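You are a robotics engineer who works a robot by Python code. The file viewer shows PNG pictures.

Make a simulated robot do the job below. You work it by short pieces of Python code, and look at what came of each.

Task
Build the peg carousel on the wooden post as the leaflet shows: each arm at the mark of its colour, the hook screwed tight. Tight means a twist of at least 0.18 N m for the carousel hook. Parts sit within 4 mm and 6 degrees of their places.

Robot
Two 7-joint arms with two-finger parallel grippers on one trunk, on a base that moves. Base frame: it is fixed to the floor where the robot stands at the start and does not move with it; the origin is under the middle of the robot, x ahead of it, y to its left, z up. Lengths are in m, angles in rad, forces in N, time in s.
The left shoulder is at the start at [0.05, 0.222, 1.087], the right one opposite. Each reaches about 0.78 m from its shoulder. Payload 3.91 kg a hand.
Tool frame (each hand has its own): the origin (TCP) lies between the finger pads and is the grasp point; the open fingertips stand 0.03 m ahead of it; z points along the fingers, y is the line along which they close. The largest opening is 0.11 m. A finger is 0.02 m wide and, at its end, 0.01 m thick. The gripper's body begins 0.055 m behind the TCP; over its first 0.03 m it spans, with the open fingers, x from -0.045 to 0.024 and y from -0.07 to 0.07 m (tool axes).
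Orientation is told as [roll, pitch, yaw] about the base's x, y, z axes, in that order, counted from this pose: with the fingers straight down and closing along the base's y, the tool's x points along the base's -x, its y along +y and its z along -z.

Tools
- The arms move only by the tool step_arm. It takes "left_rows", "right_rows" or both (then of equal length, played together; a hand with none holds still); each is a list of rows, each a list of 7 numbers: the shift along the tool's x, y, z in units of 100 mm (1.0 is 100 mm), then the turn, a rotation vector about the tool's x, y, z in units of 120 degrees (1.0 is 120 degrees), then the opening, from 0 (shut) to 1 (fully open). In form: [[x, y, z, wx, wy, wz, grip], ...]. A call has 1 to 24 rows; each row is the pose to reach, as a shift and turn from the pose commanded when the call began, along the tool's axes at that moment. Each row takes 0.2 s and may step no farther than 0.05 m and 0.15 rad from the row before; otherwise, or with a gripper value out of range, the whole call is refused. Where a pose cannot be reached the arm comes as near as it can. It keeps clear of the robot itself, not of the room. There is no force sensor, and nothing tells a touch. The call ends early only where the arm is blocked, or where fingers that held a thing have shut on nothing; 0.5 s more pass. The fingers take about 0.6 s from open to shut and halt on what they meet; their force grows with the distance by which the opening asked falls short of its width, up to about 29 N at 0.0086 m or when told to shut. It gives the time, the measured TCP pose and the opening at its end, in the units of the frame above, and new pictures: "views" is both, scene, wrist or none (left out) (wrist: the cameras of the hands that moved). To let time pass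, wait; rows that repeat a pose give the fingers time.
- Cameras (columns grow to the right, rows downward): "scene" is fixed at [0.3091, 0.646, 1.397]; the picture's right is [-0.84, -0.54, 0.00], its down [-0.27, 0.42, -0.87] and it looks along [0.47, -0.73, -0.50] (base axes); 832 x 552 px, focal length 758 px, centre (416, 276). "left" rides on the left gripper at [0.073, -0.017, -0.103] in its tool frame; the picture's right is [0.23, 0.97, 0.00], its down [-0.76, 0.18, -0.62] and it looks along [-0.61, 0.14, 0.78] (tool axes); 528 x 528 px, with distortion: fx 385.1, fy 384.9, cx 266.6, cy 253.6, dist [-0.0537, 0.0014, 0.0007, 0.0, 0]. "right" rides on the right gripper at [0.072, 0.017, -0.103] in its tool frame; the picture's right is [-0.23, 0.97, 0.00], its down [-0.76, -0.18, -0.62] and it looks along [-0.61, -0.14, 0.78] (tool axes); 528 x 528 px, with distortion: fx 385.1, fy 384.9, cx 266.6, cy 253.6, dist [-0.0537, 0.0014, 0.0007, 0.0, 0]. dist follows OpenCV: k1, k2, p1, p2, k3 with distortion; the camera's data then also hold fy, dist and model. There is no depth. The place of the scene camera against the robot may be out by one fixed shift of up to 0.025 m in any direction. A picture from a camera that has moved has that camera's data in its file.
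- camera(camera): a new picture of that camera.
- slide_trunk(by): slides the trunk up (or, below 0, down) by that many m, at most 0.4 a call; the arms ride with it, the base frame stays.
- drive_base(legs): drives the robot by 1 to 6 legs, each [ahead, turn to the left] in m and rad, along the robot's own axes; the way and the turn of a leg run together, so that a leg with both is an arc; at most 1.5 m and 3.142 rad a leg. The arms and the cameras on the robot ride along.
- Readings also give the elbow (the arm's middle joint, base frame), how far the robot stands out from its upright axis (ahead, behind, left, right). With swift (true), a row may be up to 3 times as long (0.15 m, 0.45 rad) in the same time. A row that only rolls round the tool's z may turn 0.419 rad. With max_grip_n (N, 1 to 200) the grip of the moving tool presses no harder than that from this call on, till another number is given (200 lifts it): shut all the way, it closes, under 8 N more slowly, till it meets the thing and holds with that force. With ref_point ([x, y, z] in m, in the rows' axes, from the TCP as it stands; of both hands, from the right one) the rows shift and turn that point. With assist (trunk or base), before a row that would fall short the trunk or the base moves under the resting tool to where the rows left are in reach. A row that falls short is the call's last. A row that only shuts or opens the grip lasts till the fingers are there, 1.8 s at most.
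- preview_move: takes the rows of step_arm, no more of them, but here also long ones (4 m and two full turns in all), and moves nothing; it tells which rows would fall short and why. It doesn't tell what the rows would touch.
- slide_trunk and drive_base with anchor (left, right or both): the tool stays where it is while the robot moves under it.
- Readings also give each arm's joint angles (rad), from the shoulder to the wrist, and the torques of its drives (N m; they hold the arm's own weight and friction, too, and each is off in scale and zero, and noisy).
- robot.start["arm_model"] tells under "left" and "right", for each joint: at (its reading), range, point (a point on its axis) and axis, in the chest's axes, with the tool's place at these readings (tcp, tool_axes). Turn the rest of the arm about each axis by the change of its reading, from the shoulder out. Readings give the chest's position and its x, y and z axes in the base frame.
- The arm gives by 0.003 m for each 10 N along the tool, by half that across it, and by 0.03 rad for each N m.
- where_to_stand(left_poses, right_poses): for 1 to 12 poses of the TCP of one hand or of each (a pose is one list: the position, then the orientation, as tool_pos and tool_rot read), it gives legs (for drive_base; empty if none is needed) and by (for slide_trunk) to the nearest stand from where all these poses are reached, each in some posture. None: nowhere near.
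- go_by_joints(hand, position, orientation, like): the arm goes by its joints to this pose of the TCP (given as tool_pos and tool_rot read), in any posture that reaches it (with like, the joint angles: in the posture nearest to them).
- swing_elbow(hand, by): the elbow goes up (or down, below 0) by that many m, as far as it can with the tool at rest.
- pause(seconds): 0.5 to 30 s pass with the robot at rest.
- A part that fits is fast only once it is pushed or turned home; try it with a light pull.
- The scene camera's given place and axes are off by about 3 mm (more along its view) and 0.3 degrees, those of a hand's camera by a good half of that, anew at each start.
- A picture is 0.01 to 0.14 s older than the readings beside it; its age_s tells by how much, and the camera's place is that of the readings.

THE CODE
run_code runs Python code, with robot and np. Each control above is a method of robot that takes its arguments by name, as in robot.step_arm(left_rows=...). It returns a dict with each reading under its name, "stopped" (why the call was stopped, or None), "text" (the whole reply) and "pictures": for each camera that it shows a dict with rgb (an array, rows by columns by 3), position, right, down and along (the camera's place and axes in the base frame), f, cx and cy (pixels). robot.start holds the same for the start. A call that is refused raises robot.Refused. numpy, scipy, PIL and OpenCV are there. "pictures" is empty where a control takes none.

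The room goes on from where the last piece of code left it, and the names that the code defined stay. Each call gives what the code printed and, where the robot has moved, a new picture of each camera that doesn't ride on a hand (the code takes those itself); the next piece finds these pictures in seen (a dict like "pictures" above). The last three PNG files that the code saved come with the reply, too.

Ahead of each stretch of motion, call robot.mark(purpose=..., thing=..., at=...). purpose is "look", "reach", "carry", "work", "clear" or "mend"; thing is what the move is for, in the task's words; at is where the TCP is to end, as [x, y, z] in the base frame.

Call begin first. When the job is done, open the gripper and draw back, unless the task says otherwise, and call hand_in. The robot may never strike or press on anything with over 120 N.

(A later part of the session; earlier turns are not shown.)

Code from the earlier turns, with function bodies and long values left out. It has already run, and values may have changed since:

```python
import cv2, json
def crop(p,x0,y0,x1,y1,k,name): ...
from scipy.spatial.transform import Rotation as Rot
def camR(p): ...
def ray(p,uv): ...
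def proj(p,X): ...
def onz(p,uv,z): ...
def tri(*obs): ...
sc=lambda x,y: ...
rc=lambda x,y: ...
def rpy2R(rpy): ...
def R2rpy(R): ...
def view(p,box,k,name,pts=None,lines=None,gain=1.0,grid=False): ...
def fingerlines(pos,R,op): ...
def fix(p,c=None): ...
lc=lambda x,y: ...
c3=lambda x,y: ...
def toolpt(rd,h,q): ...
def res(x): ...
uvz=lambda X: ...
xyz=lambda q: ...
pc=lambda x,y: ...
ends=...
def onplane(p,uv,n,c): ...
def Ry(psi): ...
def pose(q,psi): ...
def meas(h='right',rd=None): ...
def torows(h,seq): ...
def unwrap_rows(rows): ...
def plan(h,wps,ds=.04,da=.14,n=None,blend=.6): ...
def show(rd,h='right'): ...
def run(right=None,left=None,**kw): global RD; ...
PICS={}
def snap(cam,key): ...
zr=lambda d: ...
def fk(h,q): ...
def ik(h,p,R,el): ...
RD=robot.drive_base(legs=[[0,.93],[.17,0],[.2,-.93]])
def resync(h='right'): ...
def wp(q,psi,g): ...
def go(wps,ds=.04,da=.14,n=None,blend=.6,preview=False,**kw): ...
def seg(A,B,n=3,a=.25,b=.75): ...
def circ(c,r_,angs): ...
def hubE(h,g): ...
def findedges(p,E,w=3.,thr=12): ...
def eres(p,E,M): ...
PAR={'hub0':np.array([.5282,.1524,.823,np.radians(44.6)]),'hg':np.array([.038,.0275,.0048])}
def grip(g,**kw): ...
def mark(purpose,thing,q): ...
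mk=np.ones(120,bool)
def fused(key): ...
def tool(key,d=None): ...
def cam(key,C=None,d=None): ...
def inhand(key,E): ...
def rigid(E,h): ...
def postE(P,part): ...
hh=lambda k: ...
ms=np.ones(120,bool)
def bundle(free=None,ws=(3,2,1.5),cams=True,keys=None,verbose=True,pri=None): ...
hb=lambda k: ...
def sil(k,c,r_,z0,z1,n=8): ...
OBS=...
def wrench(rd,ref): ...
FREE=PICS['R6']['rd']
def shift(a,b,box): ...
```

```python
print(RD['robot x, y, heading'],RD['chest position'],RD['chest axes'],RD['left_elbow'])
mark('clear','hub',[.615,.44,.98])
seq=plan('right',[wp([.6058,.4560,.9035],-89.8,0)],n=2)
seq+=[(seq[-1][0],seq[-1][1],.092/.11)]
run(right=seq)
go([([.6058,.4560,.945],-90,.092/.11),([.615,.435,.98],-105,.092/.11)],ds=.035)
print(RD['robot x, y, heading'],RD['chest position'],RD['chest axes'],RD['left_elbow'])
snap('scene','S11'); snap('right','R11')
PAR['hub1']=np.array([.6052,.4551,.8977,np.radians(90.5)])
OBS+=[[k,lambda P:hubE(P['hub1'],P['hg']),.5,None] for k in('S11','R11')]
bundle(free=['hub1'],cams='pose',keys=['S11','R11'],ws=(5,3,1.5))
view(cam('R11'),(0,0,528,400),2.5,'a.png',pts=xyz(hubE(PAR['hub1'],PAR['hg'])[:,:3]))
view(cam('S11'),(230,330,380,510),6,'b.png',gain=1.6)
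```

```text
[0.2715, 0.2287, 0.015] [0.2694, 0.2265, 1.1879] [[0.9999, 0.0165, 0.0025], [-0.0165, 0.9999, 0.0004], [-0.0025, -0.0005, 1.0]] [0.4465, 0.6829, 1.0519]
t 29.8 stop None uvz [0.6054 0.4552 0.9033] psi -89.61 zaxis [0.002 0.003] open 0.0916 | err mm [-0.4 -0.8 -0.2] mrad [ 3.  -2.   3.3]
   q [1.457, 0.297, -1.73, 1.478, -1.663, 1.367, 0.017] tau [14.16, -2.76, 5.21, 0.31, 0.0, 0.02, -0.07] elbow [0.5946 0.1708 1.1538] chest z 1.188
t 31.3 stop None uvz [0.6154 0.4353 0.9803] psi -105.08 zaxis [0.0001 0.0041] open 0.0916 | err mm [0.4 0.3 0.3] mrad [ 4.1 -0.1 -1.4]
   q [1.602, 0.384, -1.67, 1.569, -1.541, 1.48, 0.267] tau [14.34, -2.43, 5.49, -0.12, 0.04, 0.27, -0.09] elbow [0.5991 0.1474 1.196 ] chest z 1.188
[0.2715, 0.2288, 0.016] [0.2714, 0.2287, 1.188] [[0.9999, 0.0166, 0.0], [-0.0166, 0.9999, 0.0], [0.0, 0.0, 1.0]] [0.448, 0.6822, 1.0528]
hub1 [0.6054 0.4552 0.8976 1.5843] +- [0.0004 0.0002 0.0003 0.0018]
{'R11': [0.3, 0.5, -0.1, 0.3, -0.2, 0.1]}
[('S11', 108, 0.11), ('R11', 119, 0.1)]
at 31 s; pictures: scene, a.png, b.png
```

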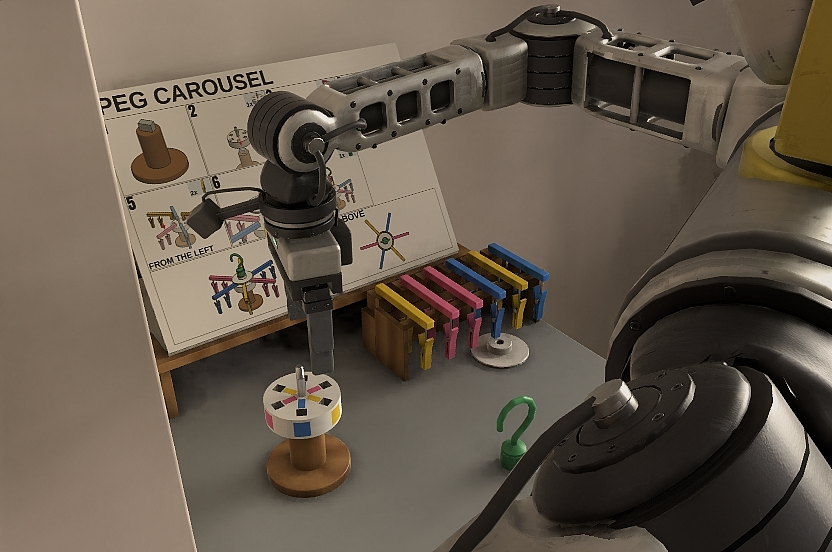

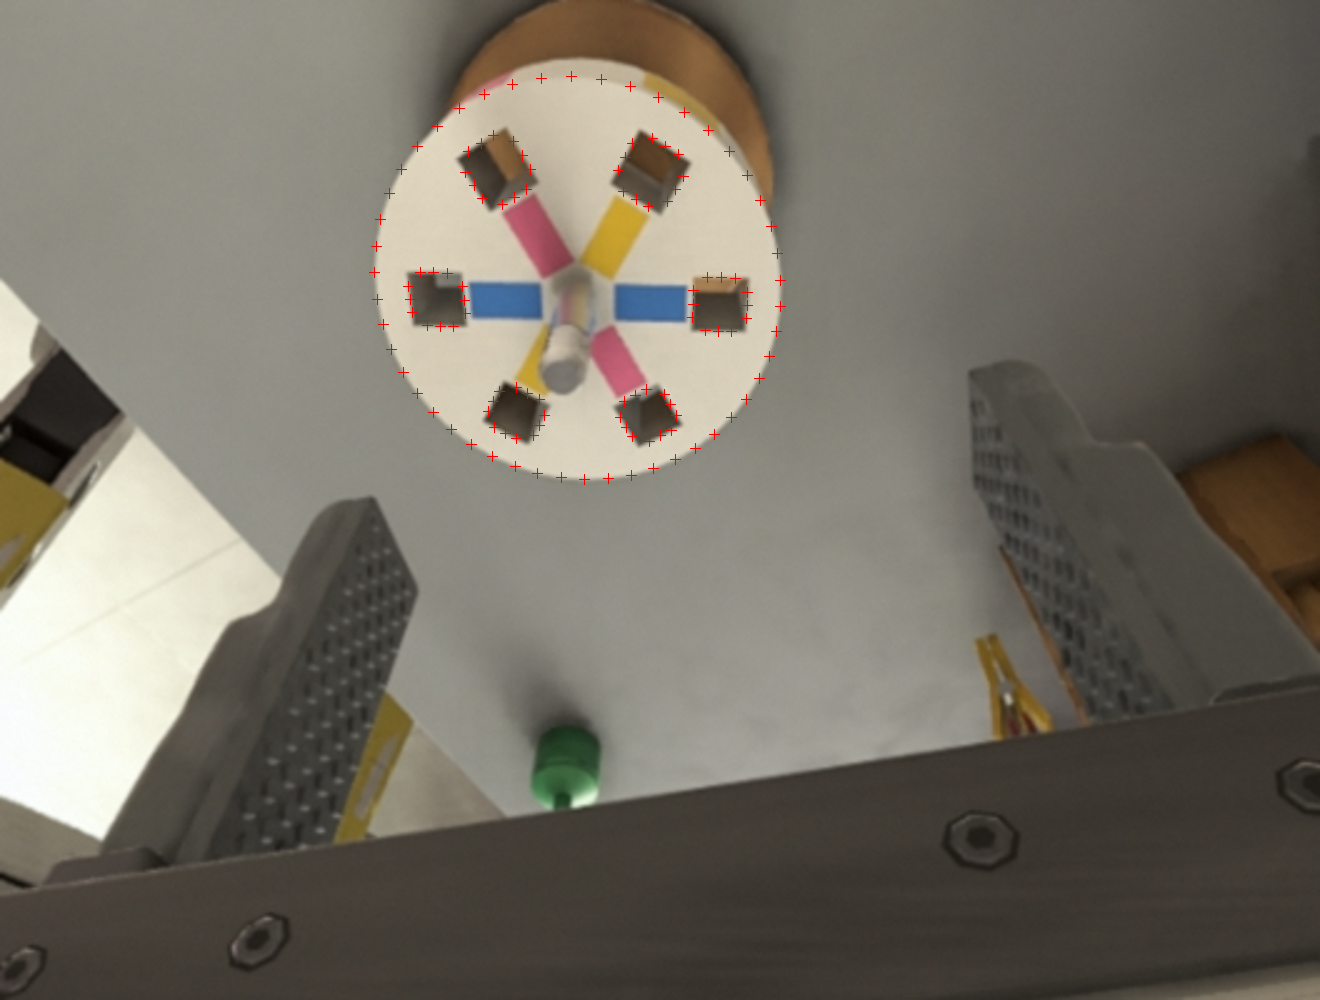

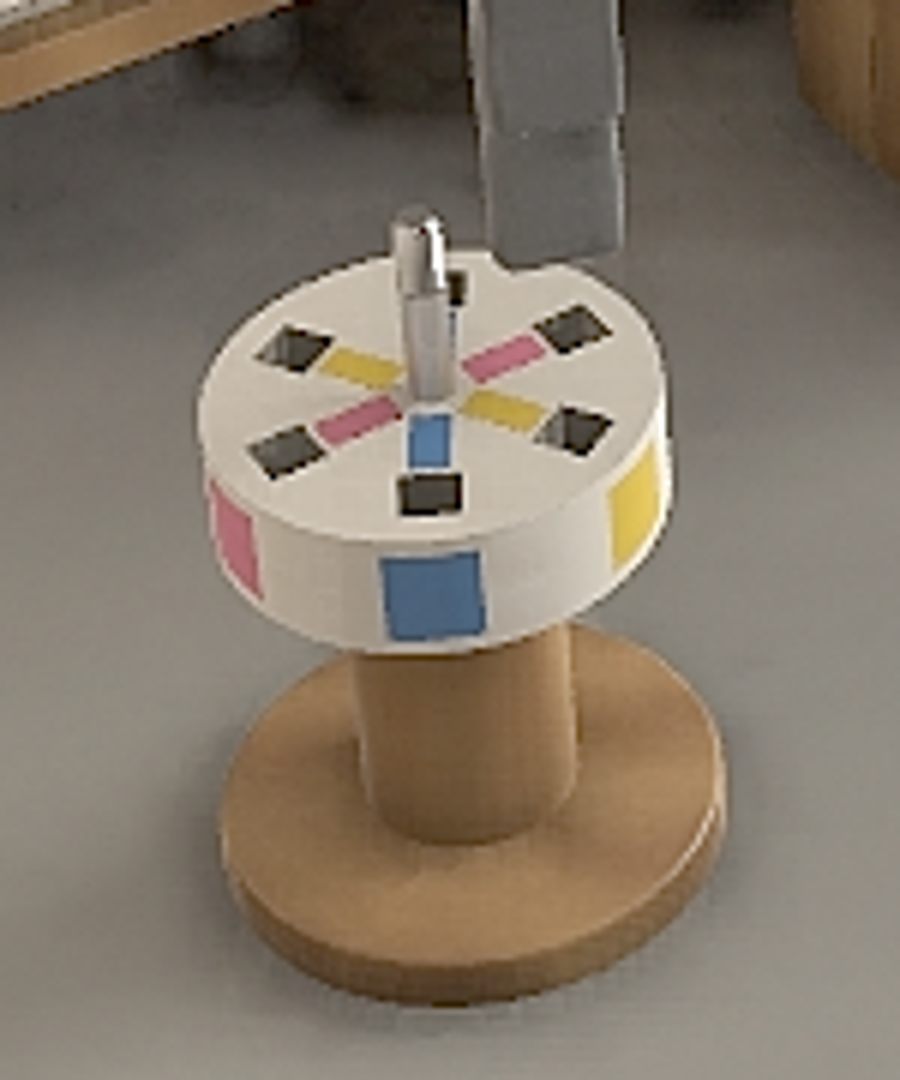

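```python
cs=cam('S0')
for a,b in ends: print(uvz(onz(cs,sc(*a),.893)),uvz(onz(cs,sc(*b),.893)))
mark('reach','pink arm',[.73,.2275,.915])
go([([.725,.2275,.96],-180,.026/.11)])
snap('scene','S12'); snap('right','R12')
view(cam('R12'),(0,0,528,400),3,'a.png',gain=1.4)
view(cam('S12'),(280,100,570,390),5,'b.png',gain=1.7)
```

```text
[0.7503 0.2655 0.893 ] [0.6425 0.2655 0.893 ]
[0.7505 0.227  0.893 ] [0.643  0.2264 0.893 ]
[0.7505 0.1891 0.893 ] [0.6443 0.1884 0.893 ]
[0.7506 0.1506 0.893 ] [0.6444 0.1498 0.893 ]
[0.7501 0.1123 0.893 ] [0.6445 0.1119 0.893 ]
[0.7505 0.0747 0.893 ] [0.644  0.0737 0.893 ]
t 34.1 stop None uvz [0.7243 0.227  0.9598] psi 180.02 zaxis [-0.002  0.003] open 0.0277 | err mm [-0.7 -0.5 -0.2] mrad [3.  2.  0.4]
   q [1.578, 0.934, -1.709, 1.588, -1.566, 1.436, 1.047] tau [12.57, -1.76, 5.17, -0.12, 0.0, 0.21, -0.06] elbow [ 0.5637 -0.0104  1.189 ] chest z 1.1884
at 34 s; pictures: scene, a.png, b.png
```

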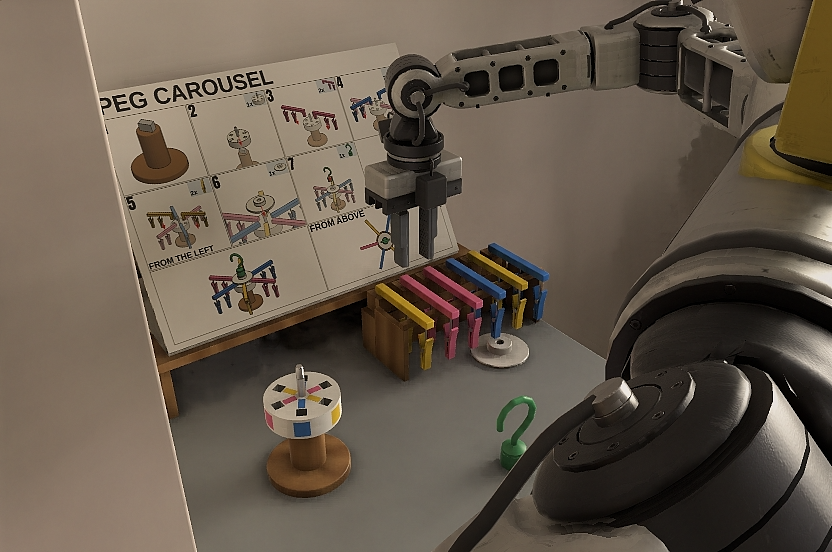

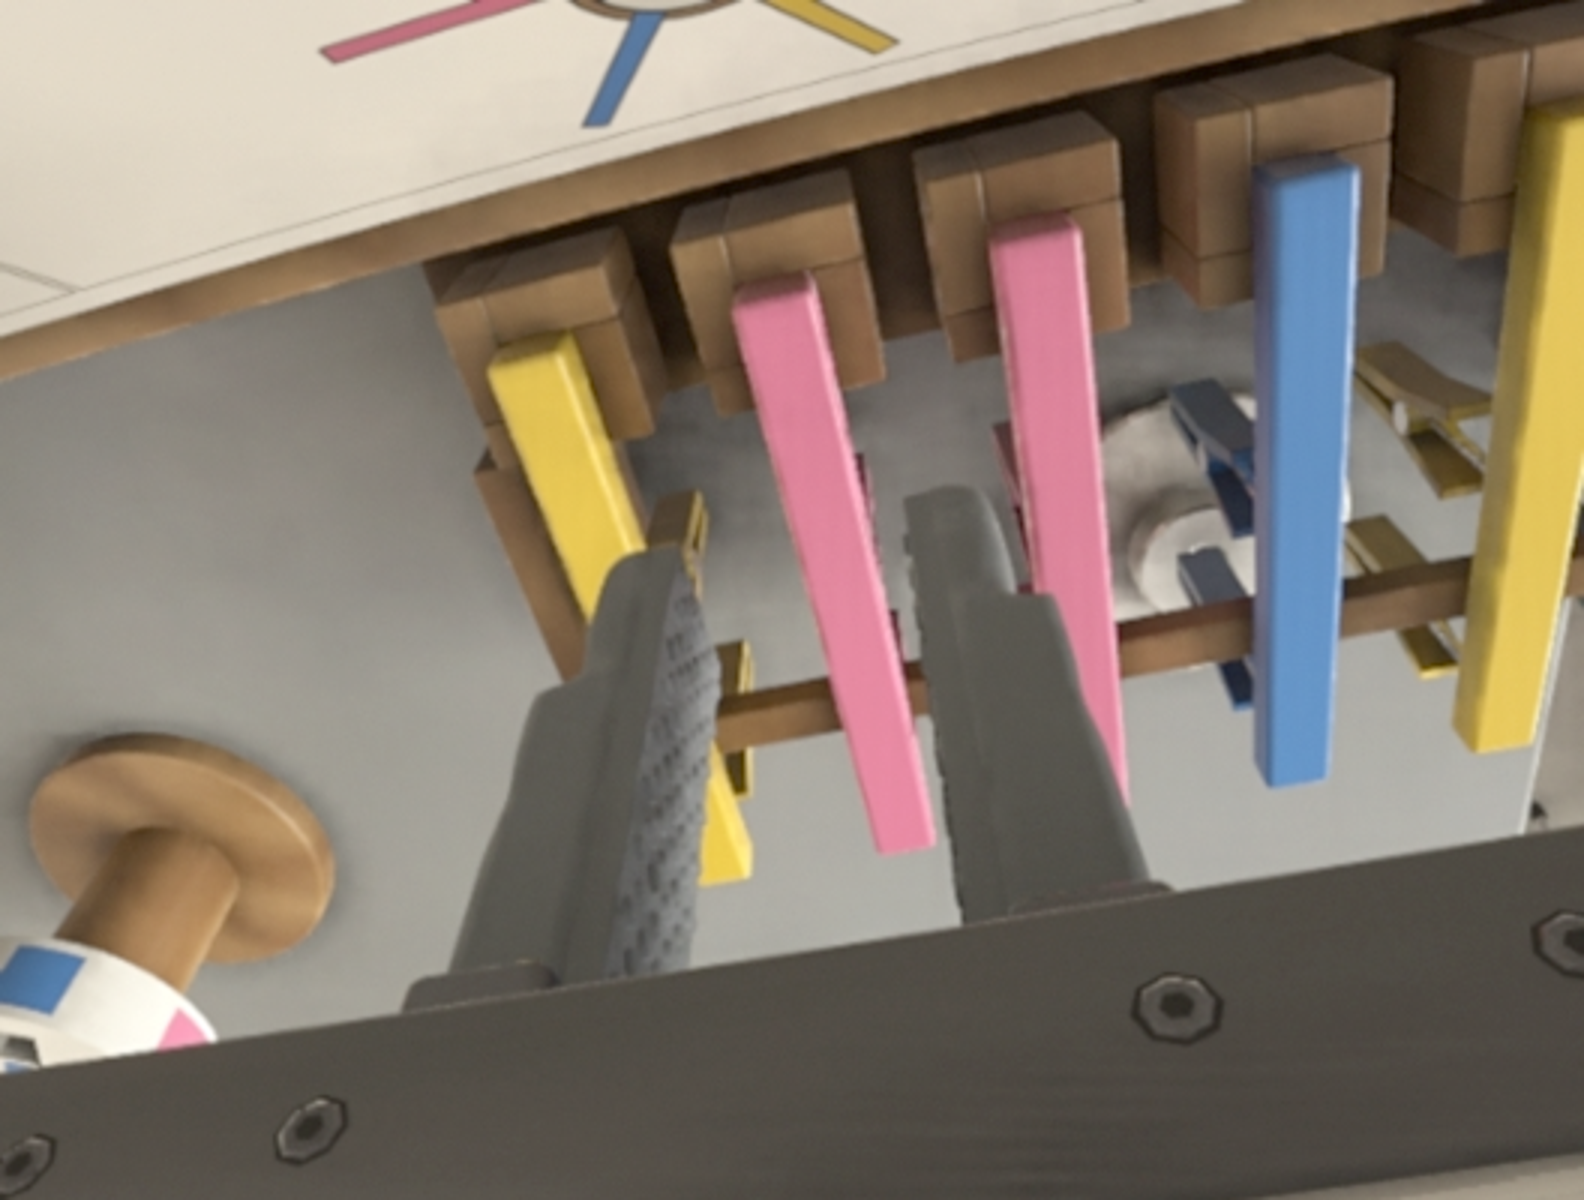

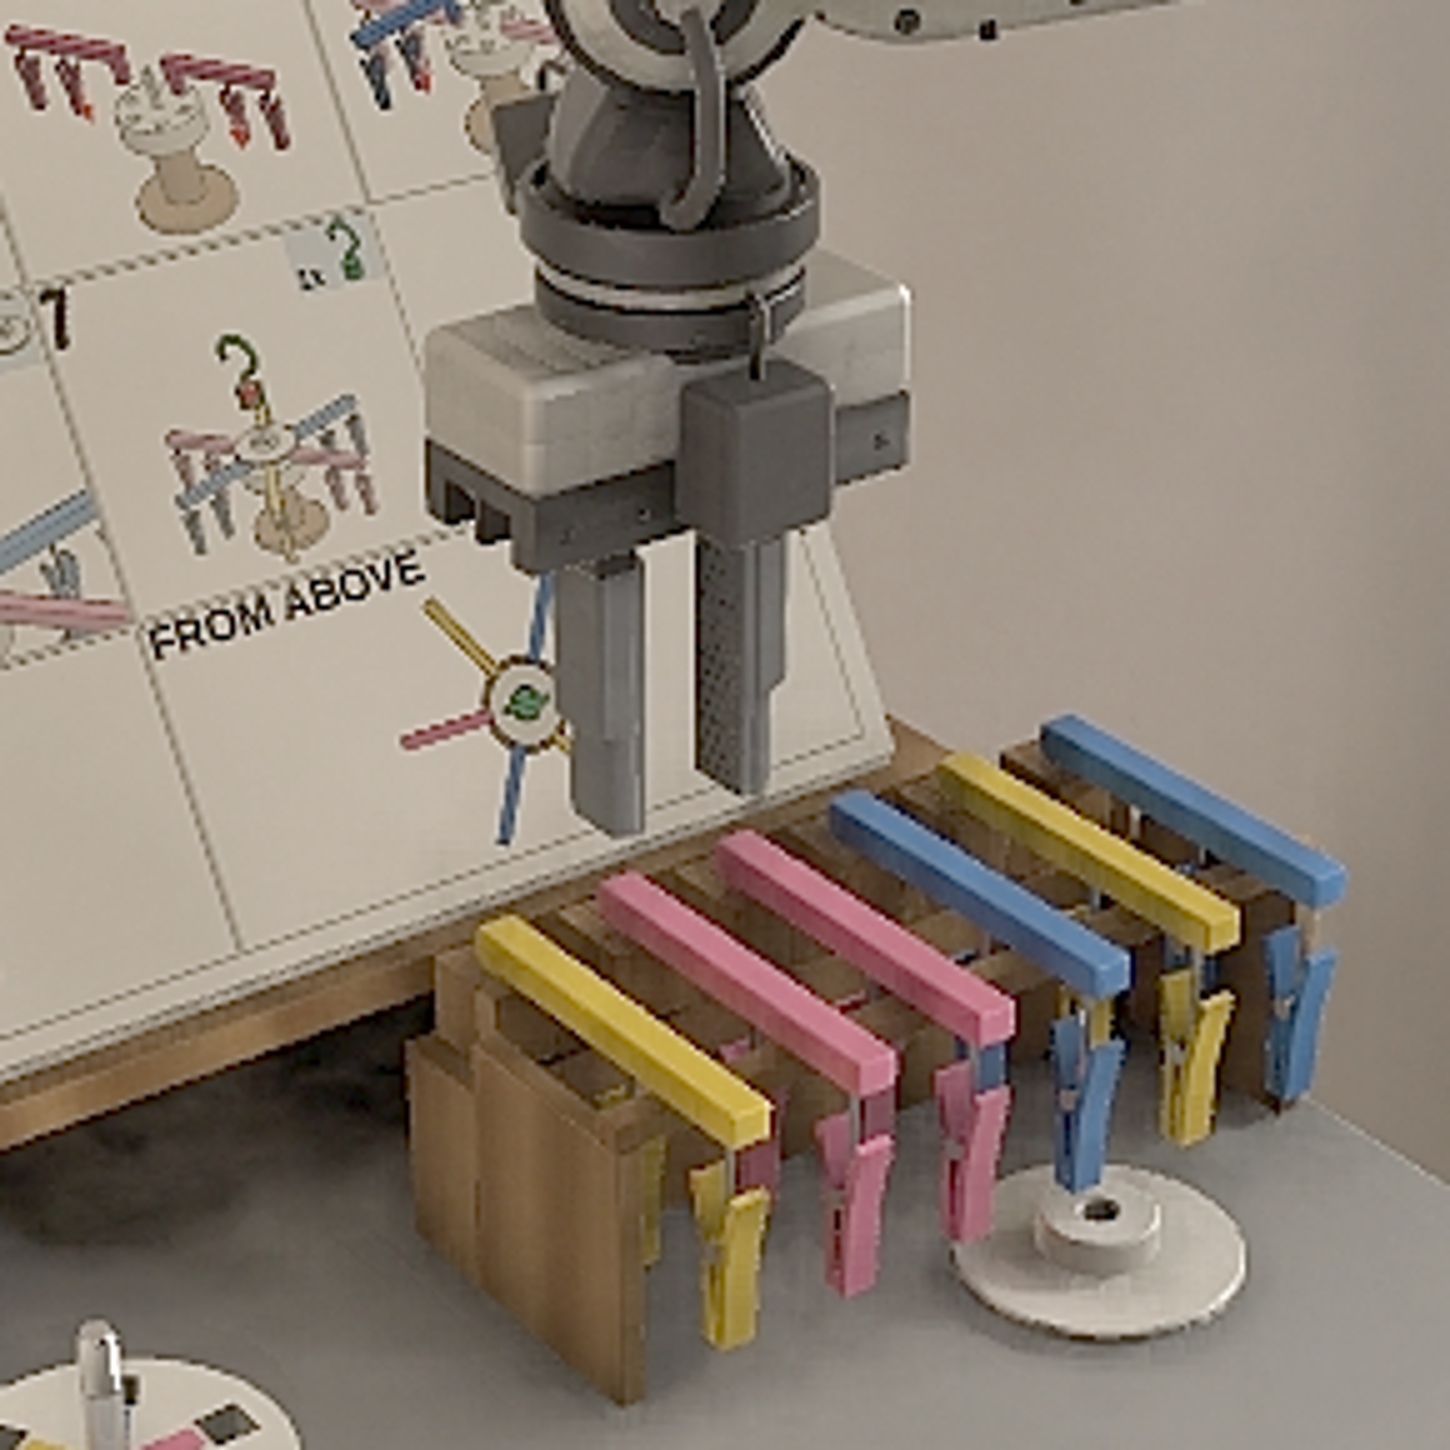

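```python
def boxE(lo,hi,M,t,o,rho=.001,nl=12,ns=4,xr=None,only=None):
    """silhouette of a box (local lo..hi; table = M@local+t) seen from o; fixed edge choice is cached by caller"""
    lo=np.array(lo)+rho;hi=np.array(hi)-rho; ol=M.T@(o-t); E=[];ids=[]
    for ax in range(3):
        b,c=[i for i in range(3) if i!=ax]
        for sb in(0,1):
            for sc_ in(0,1):
                vb=ol[b]>hi[b] if sb else ol[b]<lo[b]; vc=ol[c]>hi[c] if sc_ else ol[c]<lo[c]
                if (only is None and vb==vc) or (only is not None and (ax,sb,sc_) not in only): continue
                A=np.zeros(3);A[b]=(lo,hi)[sb][b];A[c]=(lo,hi)[sc_][c];B=A.copy();A[ax]=lo[ax];B[ax]=hi[ax]
                if ax==0 and xr is not None: A[0],B[0]=xr
                e=seg(A,B,nl if ax==0 else ns,*((.03,.97) if ax==0 else (.15,.85)))
                n=np.cross(e[:,3:],e[:,:3]-ol); n/=np.linalg.norm(n,axis=1)[:,None]; out=np.zeros(3);out[b]=2*sb-1;out[c]=2*sc_-1
                e[:,:3]+=rho*n*np.sign(n@out)[:,None]; E.append(e); ids.append((ax,sb,sc_))
    E=np.vstack(E); return np.hstack([E[:,:3]@M.T+t,E[:,3:]@M.T]),ids
def barM(b): return Rot.from_euler('ZY',[b[3],b[4]]).as_matrix()
def barobs(k,name,xr=None,drop=(),sg=.6):
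    def g(P,only=None):
        L,w,h=P['bg']; return boxE([0,-w/2,-h],[L,w/2,0],barM(P[name]),P[name][:3],uvz(CAMPOS[k]),xr=xr,only=only)
    CAMPOS[k]=cam(k)['position']; ids=[i for i in g(PAR)[1] if i not in drop]
    return [k,lambda P:g(P,ids)[0],sg,None]
CAMPOS={}
PAR['bg']=np.array([.118,.0115,.0105])
cr=cam('R12')
for q in[(528,362),(772,298),(1036,238),(1310,174),(905,850),(1297,783),(1503,750)]: print(uvz(onz(cr,c3(*q),.893)))
for i,v_ in enumerate([.2655,.2272,.1891,.1507,.1125,.0745]): PAR['b%d'%i]=np.array([.7555,v_,.893,np.pi,0])
new=[barobs('S0','b%d'%i) for i in range(6)]+[barobs('R12','b1'),barobs('R12','b3'),barobs('R12','b2',xr=(0,.05),drop=[(1,1,1)]),barobs('R12','b0',xr=(0,.028),drop=[(1,1,1)]),barobs('R2','b2'),barobs('R0','b5'),barobs('R0','b4',xr=(.03,.116))]
OBS+=new
bundle(free=['bg']+['b%d'%i for i in range(6)],cams='pose',keys=['S0','R12','R0','R2'],ws=(4,2.5,1.5))
view(cam('R12'),(130,0,528,310),4,'a.png',pts=xyz(np.vstack([o[1](PAR) for o in new if o[0]=='R12'])[:,:3]))
view(cam('S0'),(355,230,565,385),7,'b.png',pts=xyz(np.vstack([o[1](PAR) for o in new if o[0]=='S0'])[:,:3]),gain=1.6)
cr=cam('R12');cs=cam('S12')
s5=lambda x,y:(280+x/5-.5,100+y/5-.5)
print('block corner',uvz(tri((cr,c3(437,305)),(cs,s5(435,958)))[0]),[uvz(onz(cr,c3(*q),.883)) for q in[(672,243),(850,200),(885,378),(723,415)]])
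print('leaflet tip',[ (uvz(x),e) for x,e in [tri((cr,c3(597,124)),(cs,s5(504,843))),tri((cr,c3(325,57)),(cs,s5(403,743)))]])
print('rail',[uvz(onz(cr,c3(*q),.883)) for q in[(780,692),(785,737)]])
print('peg bottom',uvz(tri((cam('S0'),sc(755,738)),(cam('R0'),rc(788,937)))[0]), 'inner peg',[uvz(onz(cr,c3(*q),z)) for q,z in[((1378,346),.821),((1465,402),.868),((1462,492),.868)]])
```

```text
[0.7505 0.2643 0.893 ]
[0.7513 0.227  0.893 ]
[0.7513 0.1893 0.893 ]
[0.7519 0.152  0.893 ]
[0.6413 0.2268 0.893 ]
[0.6418 0.1506 0.893 ]
[0.6413 0.1121 0.893 ]
bg [0.1119 0.012  0.01  ] +- [0.0003 0.0001 0.0002]
b0 [ 0.7539  0.2651  0.8931  3.1483 -0.0035] +- [0.0003 0.0002 0.0004 0.0025 0.0049]
b1 [ 0.7536  0.227   0.8932  3.1459 -0.0067] +- [0.0004 0.0002 0.0004 0.002  0.0041]
b2 [0.7495 0.1893 0.8951 3.1485 0.0218] +- [0.0004 0.0002 0.0005 0.0028 0.0083]
b3 [ 0.7541  0.1511  0.8933  3.1458 -0.0045] +- [0.0004 0.0003 0.0004 0.0027 0.0047]
b4 [0.7539 0.1132 0.894  3.1473 0.0023] +- [0.0004 0.0004 0.0004 0.0041 0.0052]
b5 [ 0.7542  0.0753  0.893   3.1468 -0.0078] +- [0.0004 0.0003 0.0004 0.0031 0.0051]
{'R0': [-0.0, -0.2, -0.2, -0.4, 0.4, -0.4], 'R12': [0.1, -0.0, -0.4, -0.3, -0.3, -0.8], 'R2': [0.1, 0.4, -0.3, 0.3, 0.2, 0.2]}
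[('S0', 119, 0.1), ('R0', 116, 0.21), ('R2', 120, 0.19), ('S0', 78, 0.3), ('S0', 16, 0.3), ('S0', 40, 0.09), ('S0', 39, 0.13), ('S0', 30, 0.33), ('S0', 38, 0.13), ('S0', 38, 0.13), ('S0', 39, 0.25), ('R12', 38, 0.18), ('R12', 31, 0.2), ('R12', 30, 0.09), ('R12', 31, 0.13), ('R2', 29, 0.2), ('R0', 34, 0.12), ('R0', 32, 0.09), ('R0', 2, 1.24), ('R0', 2, 1.04), ('R0', 2, 1.29), ('R0', 2, 0.98), ('S0', 2, 0.26), ('R2', 2, 0.3), ('S0', 2, 0.29), ('R0', 2, 0.2), ('R2', 2, 0.04)]
block corner [0.7599 0.2783 0.8829] [array([0.7598, 0.2403, 0.883 ]), array([0.7598, 0.2136, 0.883 ]), array([0.7328, 0.2136, 0.883 ]), array([0.7326, 0.24  , 0.883 ])]
leaflet tip [(array([0.7796, 0.2437, 0.8967]), [0.6, 0.6]), (array([0.796 , 0.2635, 0.9256]), [0.6, 0.6])]
rail [array([0.6778, 0.2439, 0.883 ]), array([0.6672, 0.2455, 0.883 ])]
peg bottom [0.6466 0.1883 0.8217] inner peg [array([0.6944, 0.112 , 0.821 ]), array([0.7016, 0.1155, 0.868 ]), array([0.6838, 0.1141, 0.868 ])]
at 34 s; pictures: a.png, b.png
```

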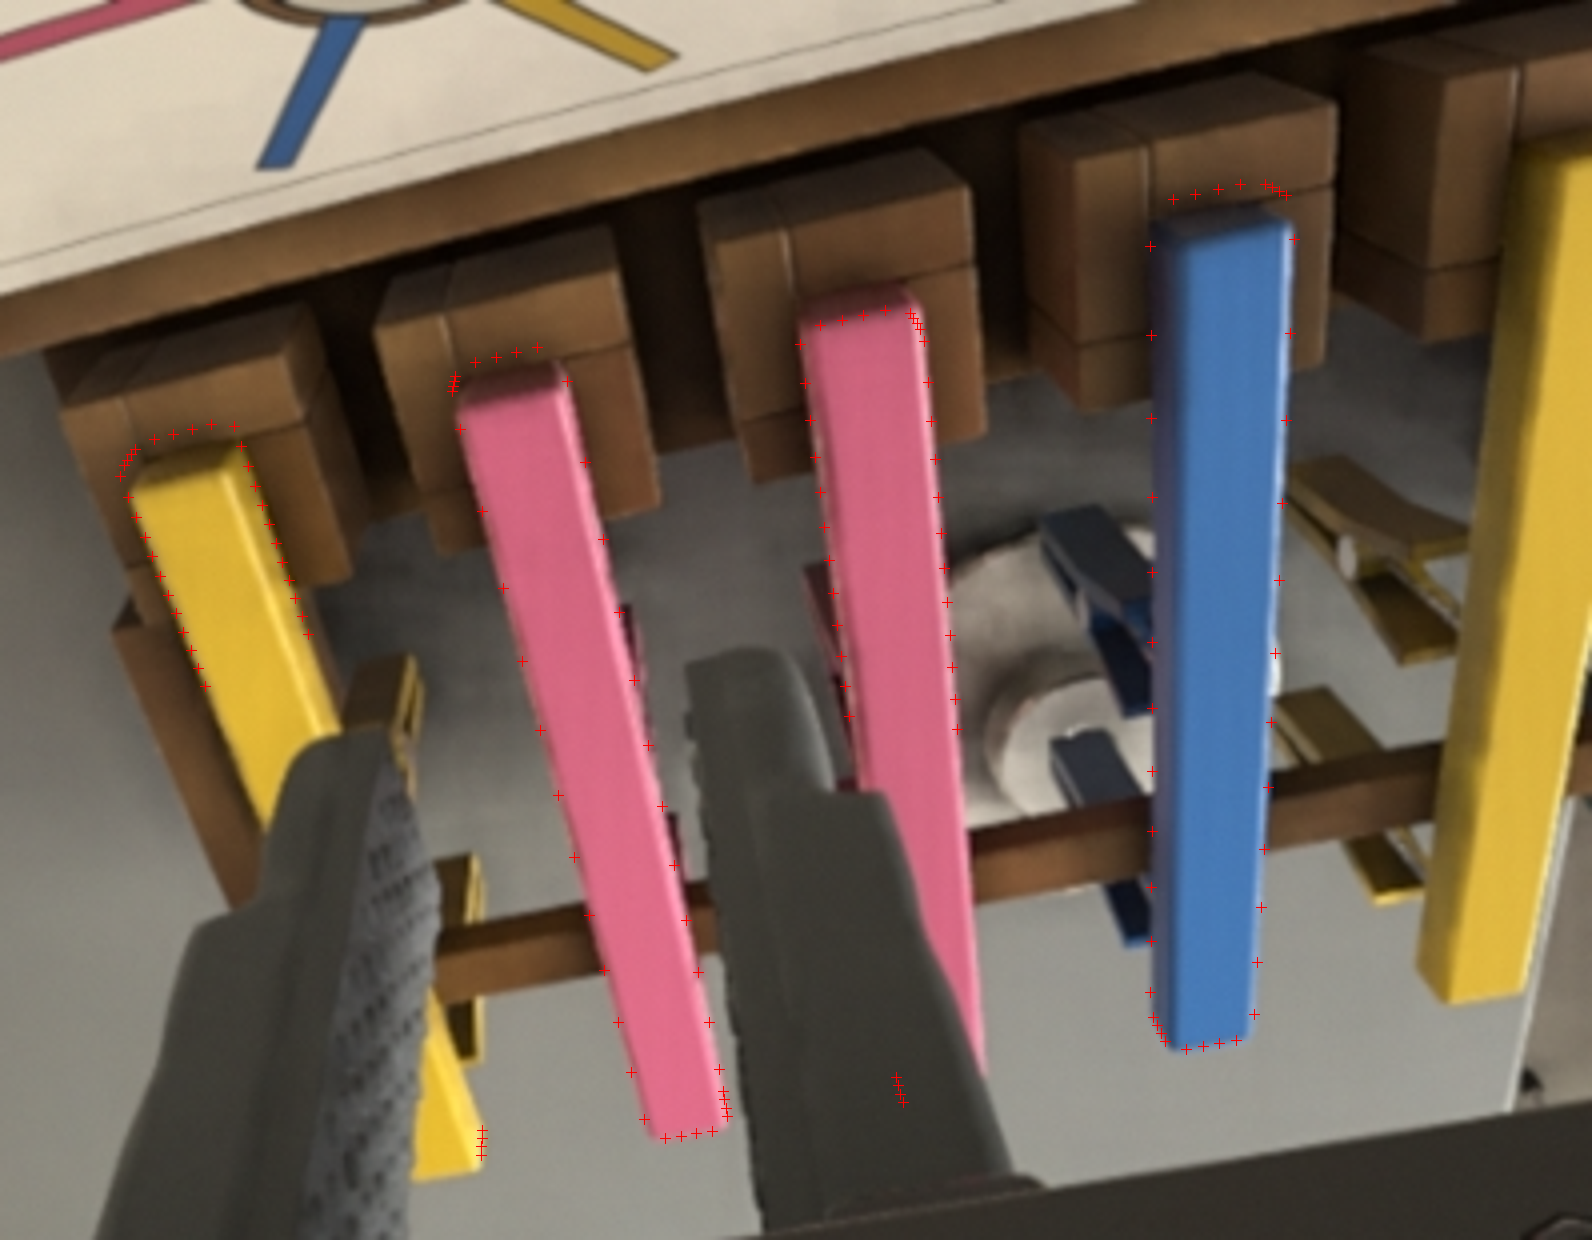

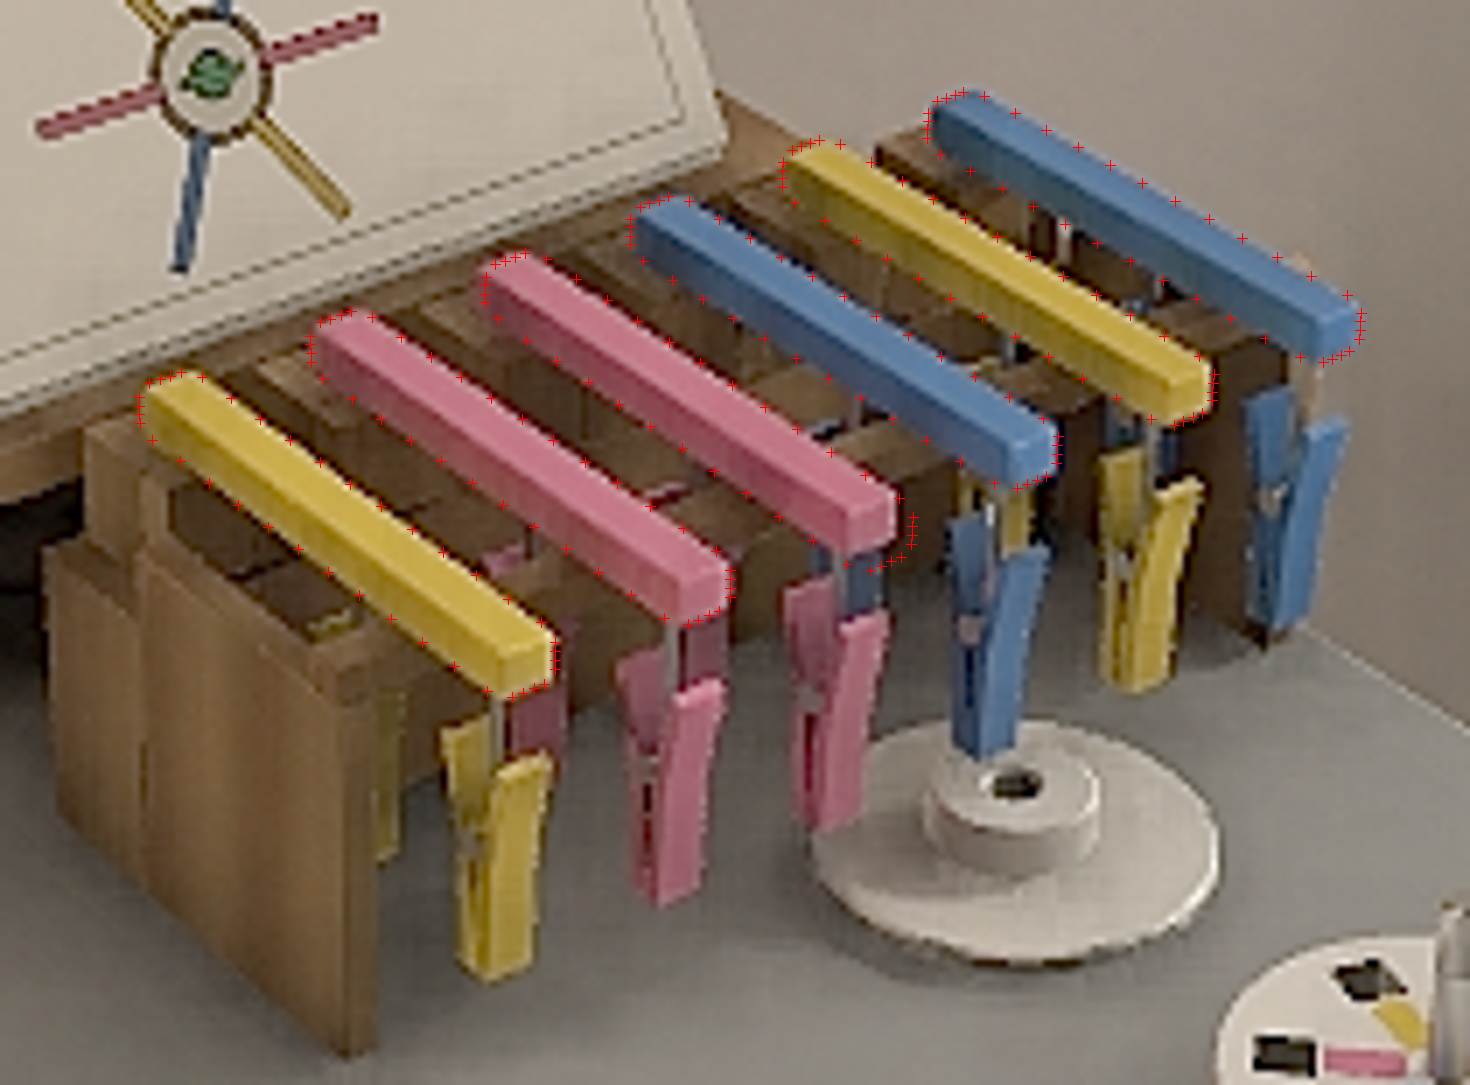

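```python
PAR['bg']=np.array([.110,.012,.010])
for i in range(6): PAR['b%d'%i][[0,2,4]]=[.752,.8935,0]
bundle(free=['bg']+['b%d'%i for i in range(6)],cams='pose',keys=['S0','R12','R0','R2'],ws=(2,1.5))
go([([.7365,.2272,.935],-179.75,.026/.11),([.7365,.2272,.9155],-179.75,.026/.11)],ds=.015)
snap('right','R13')
view(cam('R13'),(130,50,450,330),4,'a.png',pts=xyz(barobs('R13','b1')[1](PAR)[:,:3]))
```

```text
bg [0.1105 0.0121 0.0099] +- [0.0002 0.0001 0.0002]
b0 [ 0.752   0.2652  0.8937  3.1446 -0.0004] +- [0.0003 0.0002 0.0003 0.0024 0.005 ]
b1 [0.7521 0.2273 0.8941 3.1466 0.0033] +- [0.0004 0.0002 0.0004 0.0019 0.0042]
b2 [0.7524 0.1894 0.894  3.1463 0.0034] +- [0.0003 0.0002 0.0004 0.0022 0.0049]
b3 [0.7527 0.1516 0.8941 3.1511 0.0058] +- [0.0003 0.0003 0.0004 0.0025 0.0044]
b4 [0.7525 0.1131 0.8942 3.1448 0.005 ] +- [0.0004 0.0004 0.0004 0.0044 0.0047]
b5 [0.7531 0.0753 0.8936 3.1465 0.0003] +- [0.0003 0.0003 0.0004 0.0029 0.005 ]
{'R0': [0.0, -0.2, -0.1, -0.5, 0.3, 0.0], 'R12': [0.9, -0.1, 0.1, -0.2, -0.5, -0.6], 'R2': [0.1, 0.5, -0.2, 0.2, 0.2, 0.7]}
[('S0', 119, 0.1), ('R0', 116, 0.21), ('R2', 120, 0.15), ('S0', 78, 0.3), ('S0', 16, 0.3), ('S0', 40, 0.1), ('S0', 40, 0.14), ('S0', 38, 0.09), ('S0', 39, 0.13), ('S0', 37, 0.11), ('S0', 40, 0.17), ('R12', 34, 0.1), ('R12', 33, 0.18), ('R12', 30, 0.08), ('R12', 35, 0.11), ('R2', 35, 0.13), ('R0', 35, 0.07), ('R0', 31, 0.13), ('R0', 2, 1.14), ('R0', 2, 1.09), ('R0', 2, 1.27), ('R0', 2, 1.02), ('S0', 2, 0.26), ('R2', 2, 0.31), ('S0', 2, 0.29), ('R0', 2, 0.16), ('R2', 2, 0.09)]
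t 35.5 stop None uvz [0.736  0.2283 0.9146] psi 180.19 zaxis [-0.002  0.002] open 0.0276 | err mm [-0.5  1.1 -0.9] mrad [ 2.  2. -1.]
   q [1.491, 0.892, -1.728, 1.497, -1.602, 1.347, 1.004] tau [12.77, -1.7, 5.11, -0.03, -0.22, -0.02, 0.01] elbow [0.5709 0.0016 1.1711] chest z 1.1884
at 35 s; pictures: scene, a.png
```

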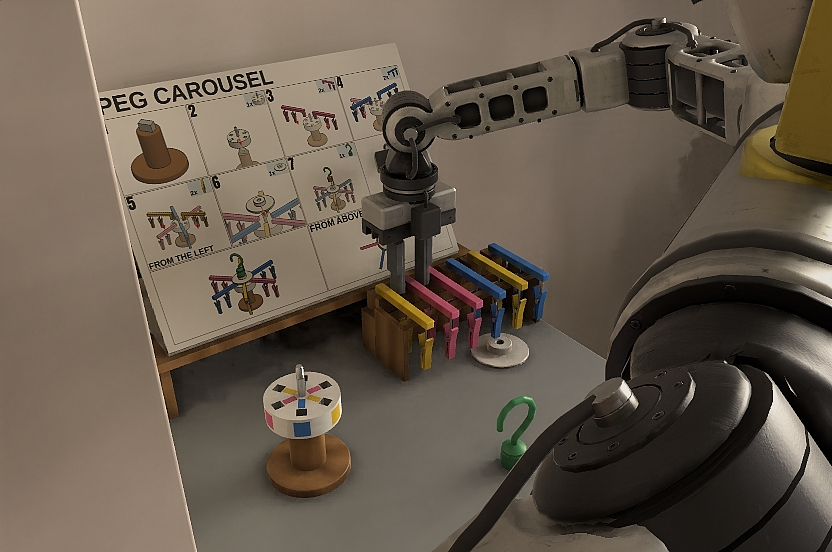

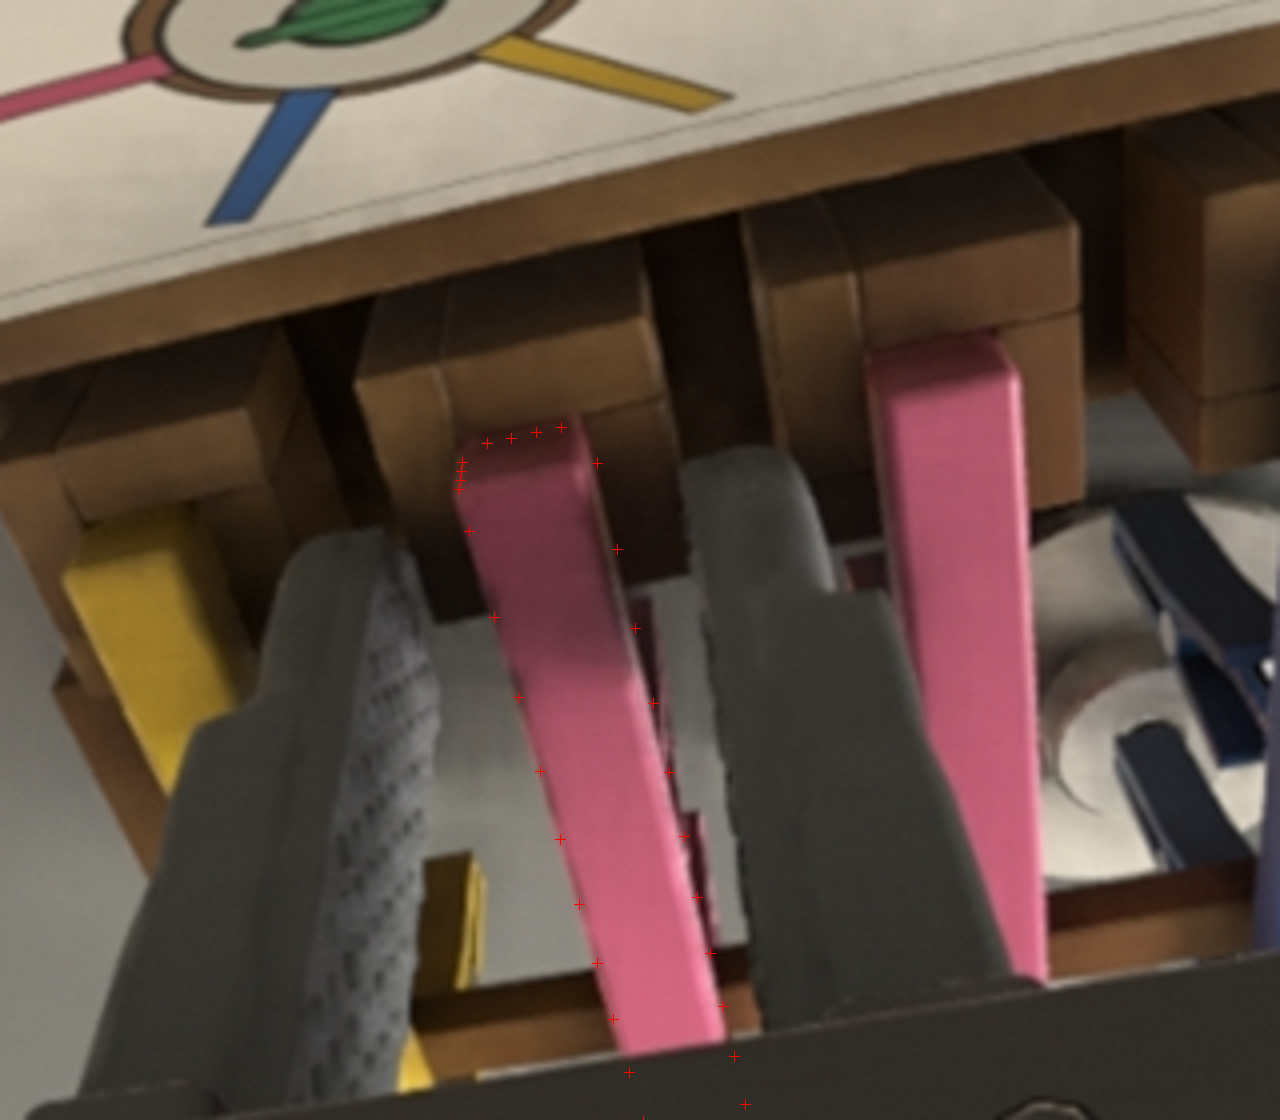

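```python
def sock(phi):
    h=PAR['hub1']; a=np.radians(phi)+h[3]-np.pi/2; e=np.array([np.cos(a),np.sin(a),0]); return h[:3]+PAR['hg'][1]*e,e,np.degrees(a)
grip(0); G1=RD
snap('right','R14')
c,e,a=sock(90); tgt=c+.0103*e
mark('carry','pink arm',[tgt[0],tgt[1],.928])
W=[([.7365,.2272,1.015],-179.75,0),([.715,.28,1.04],-195,0),([tgt[0]+.008,tgt[1]-.012,1.035],a-360+3,0),([tgt[0]+.001,tgt[1],1.0],a-360,0),([tgt[0]+.001,tgt[1],.962],a-360,0)]
go(W,ds=.03,preview=True)
if .008<RD['right_opening']<.013:
    go(W,ds=.03,blend=.7)
    snap('scene','S15'); snap('right','R15')
    view(cam('R15'),(130,20,430,320),4,'a.png')
    view(cam('S15'),(150,290,370,510),6,'b.png',gain=1.7)
```

```text
t 36.0 stop None uvz [0.736  0.2283 0.9146] psi 180.19 zaxis [-0.002  0.002] open 0.0109 | err mm [-0.5  1.1 -0.9] mrad [ 2.  2. -1.]
   q [1.491, 0.892, -1.728, 1.497, -1.602, 1.349, 1.004] tau [12.94, -1.44, 5.25, 0.22, -0.05, 0.12, -0.01] elbow [0.5709 0.0016 1.1711] chest z 1.1884
19 every row is in reach
t 40.2 stop None uvz [0.6054 0.4935 0.9622] psi 90.99 zaxis [-0.001  0.002] open 0.0109 | err mm [-0.5  0.6  0.2] mrad [2.  1.  3.7]
   q [1.934, 0.035, -2.236, 1.368, -1.014, 1.063, 3.007] tau [14.48, -0.45, 4.04, -2.31, -0.14, 0.07, 0.05] elbow [0.56   0.2405 1.2825] chest z 1.1879
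at 40 s; pictures: scene, a.png, b.png
```

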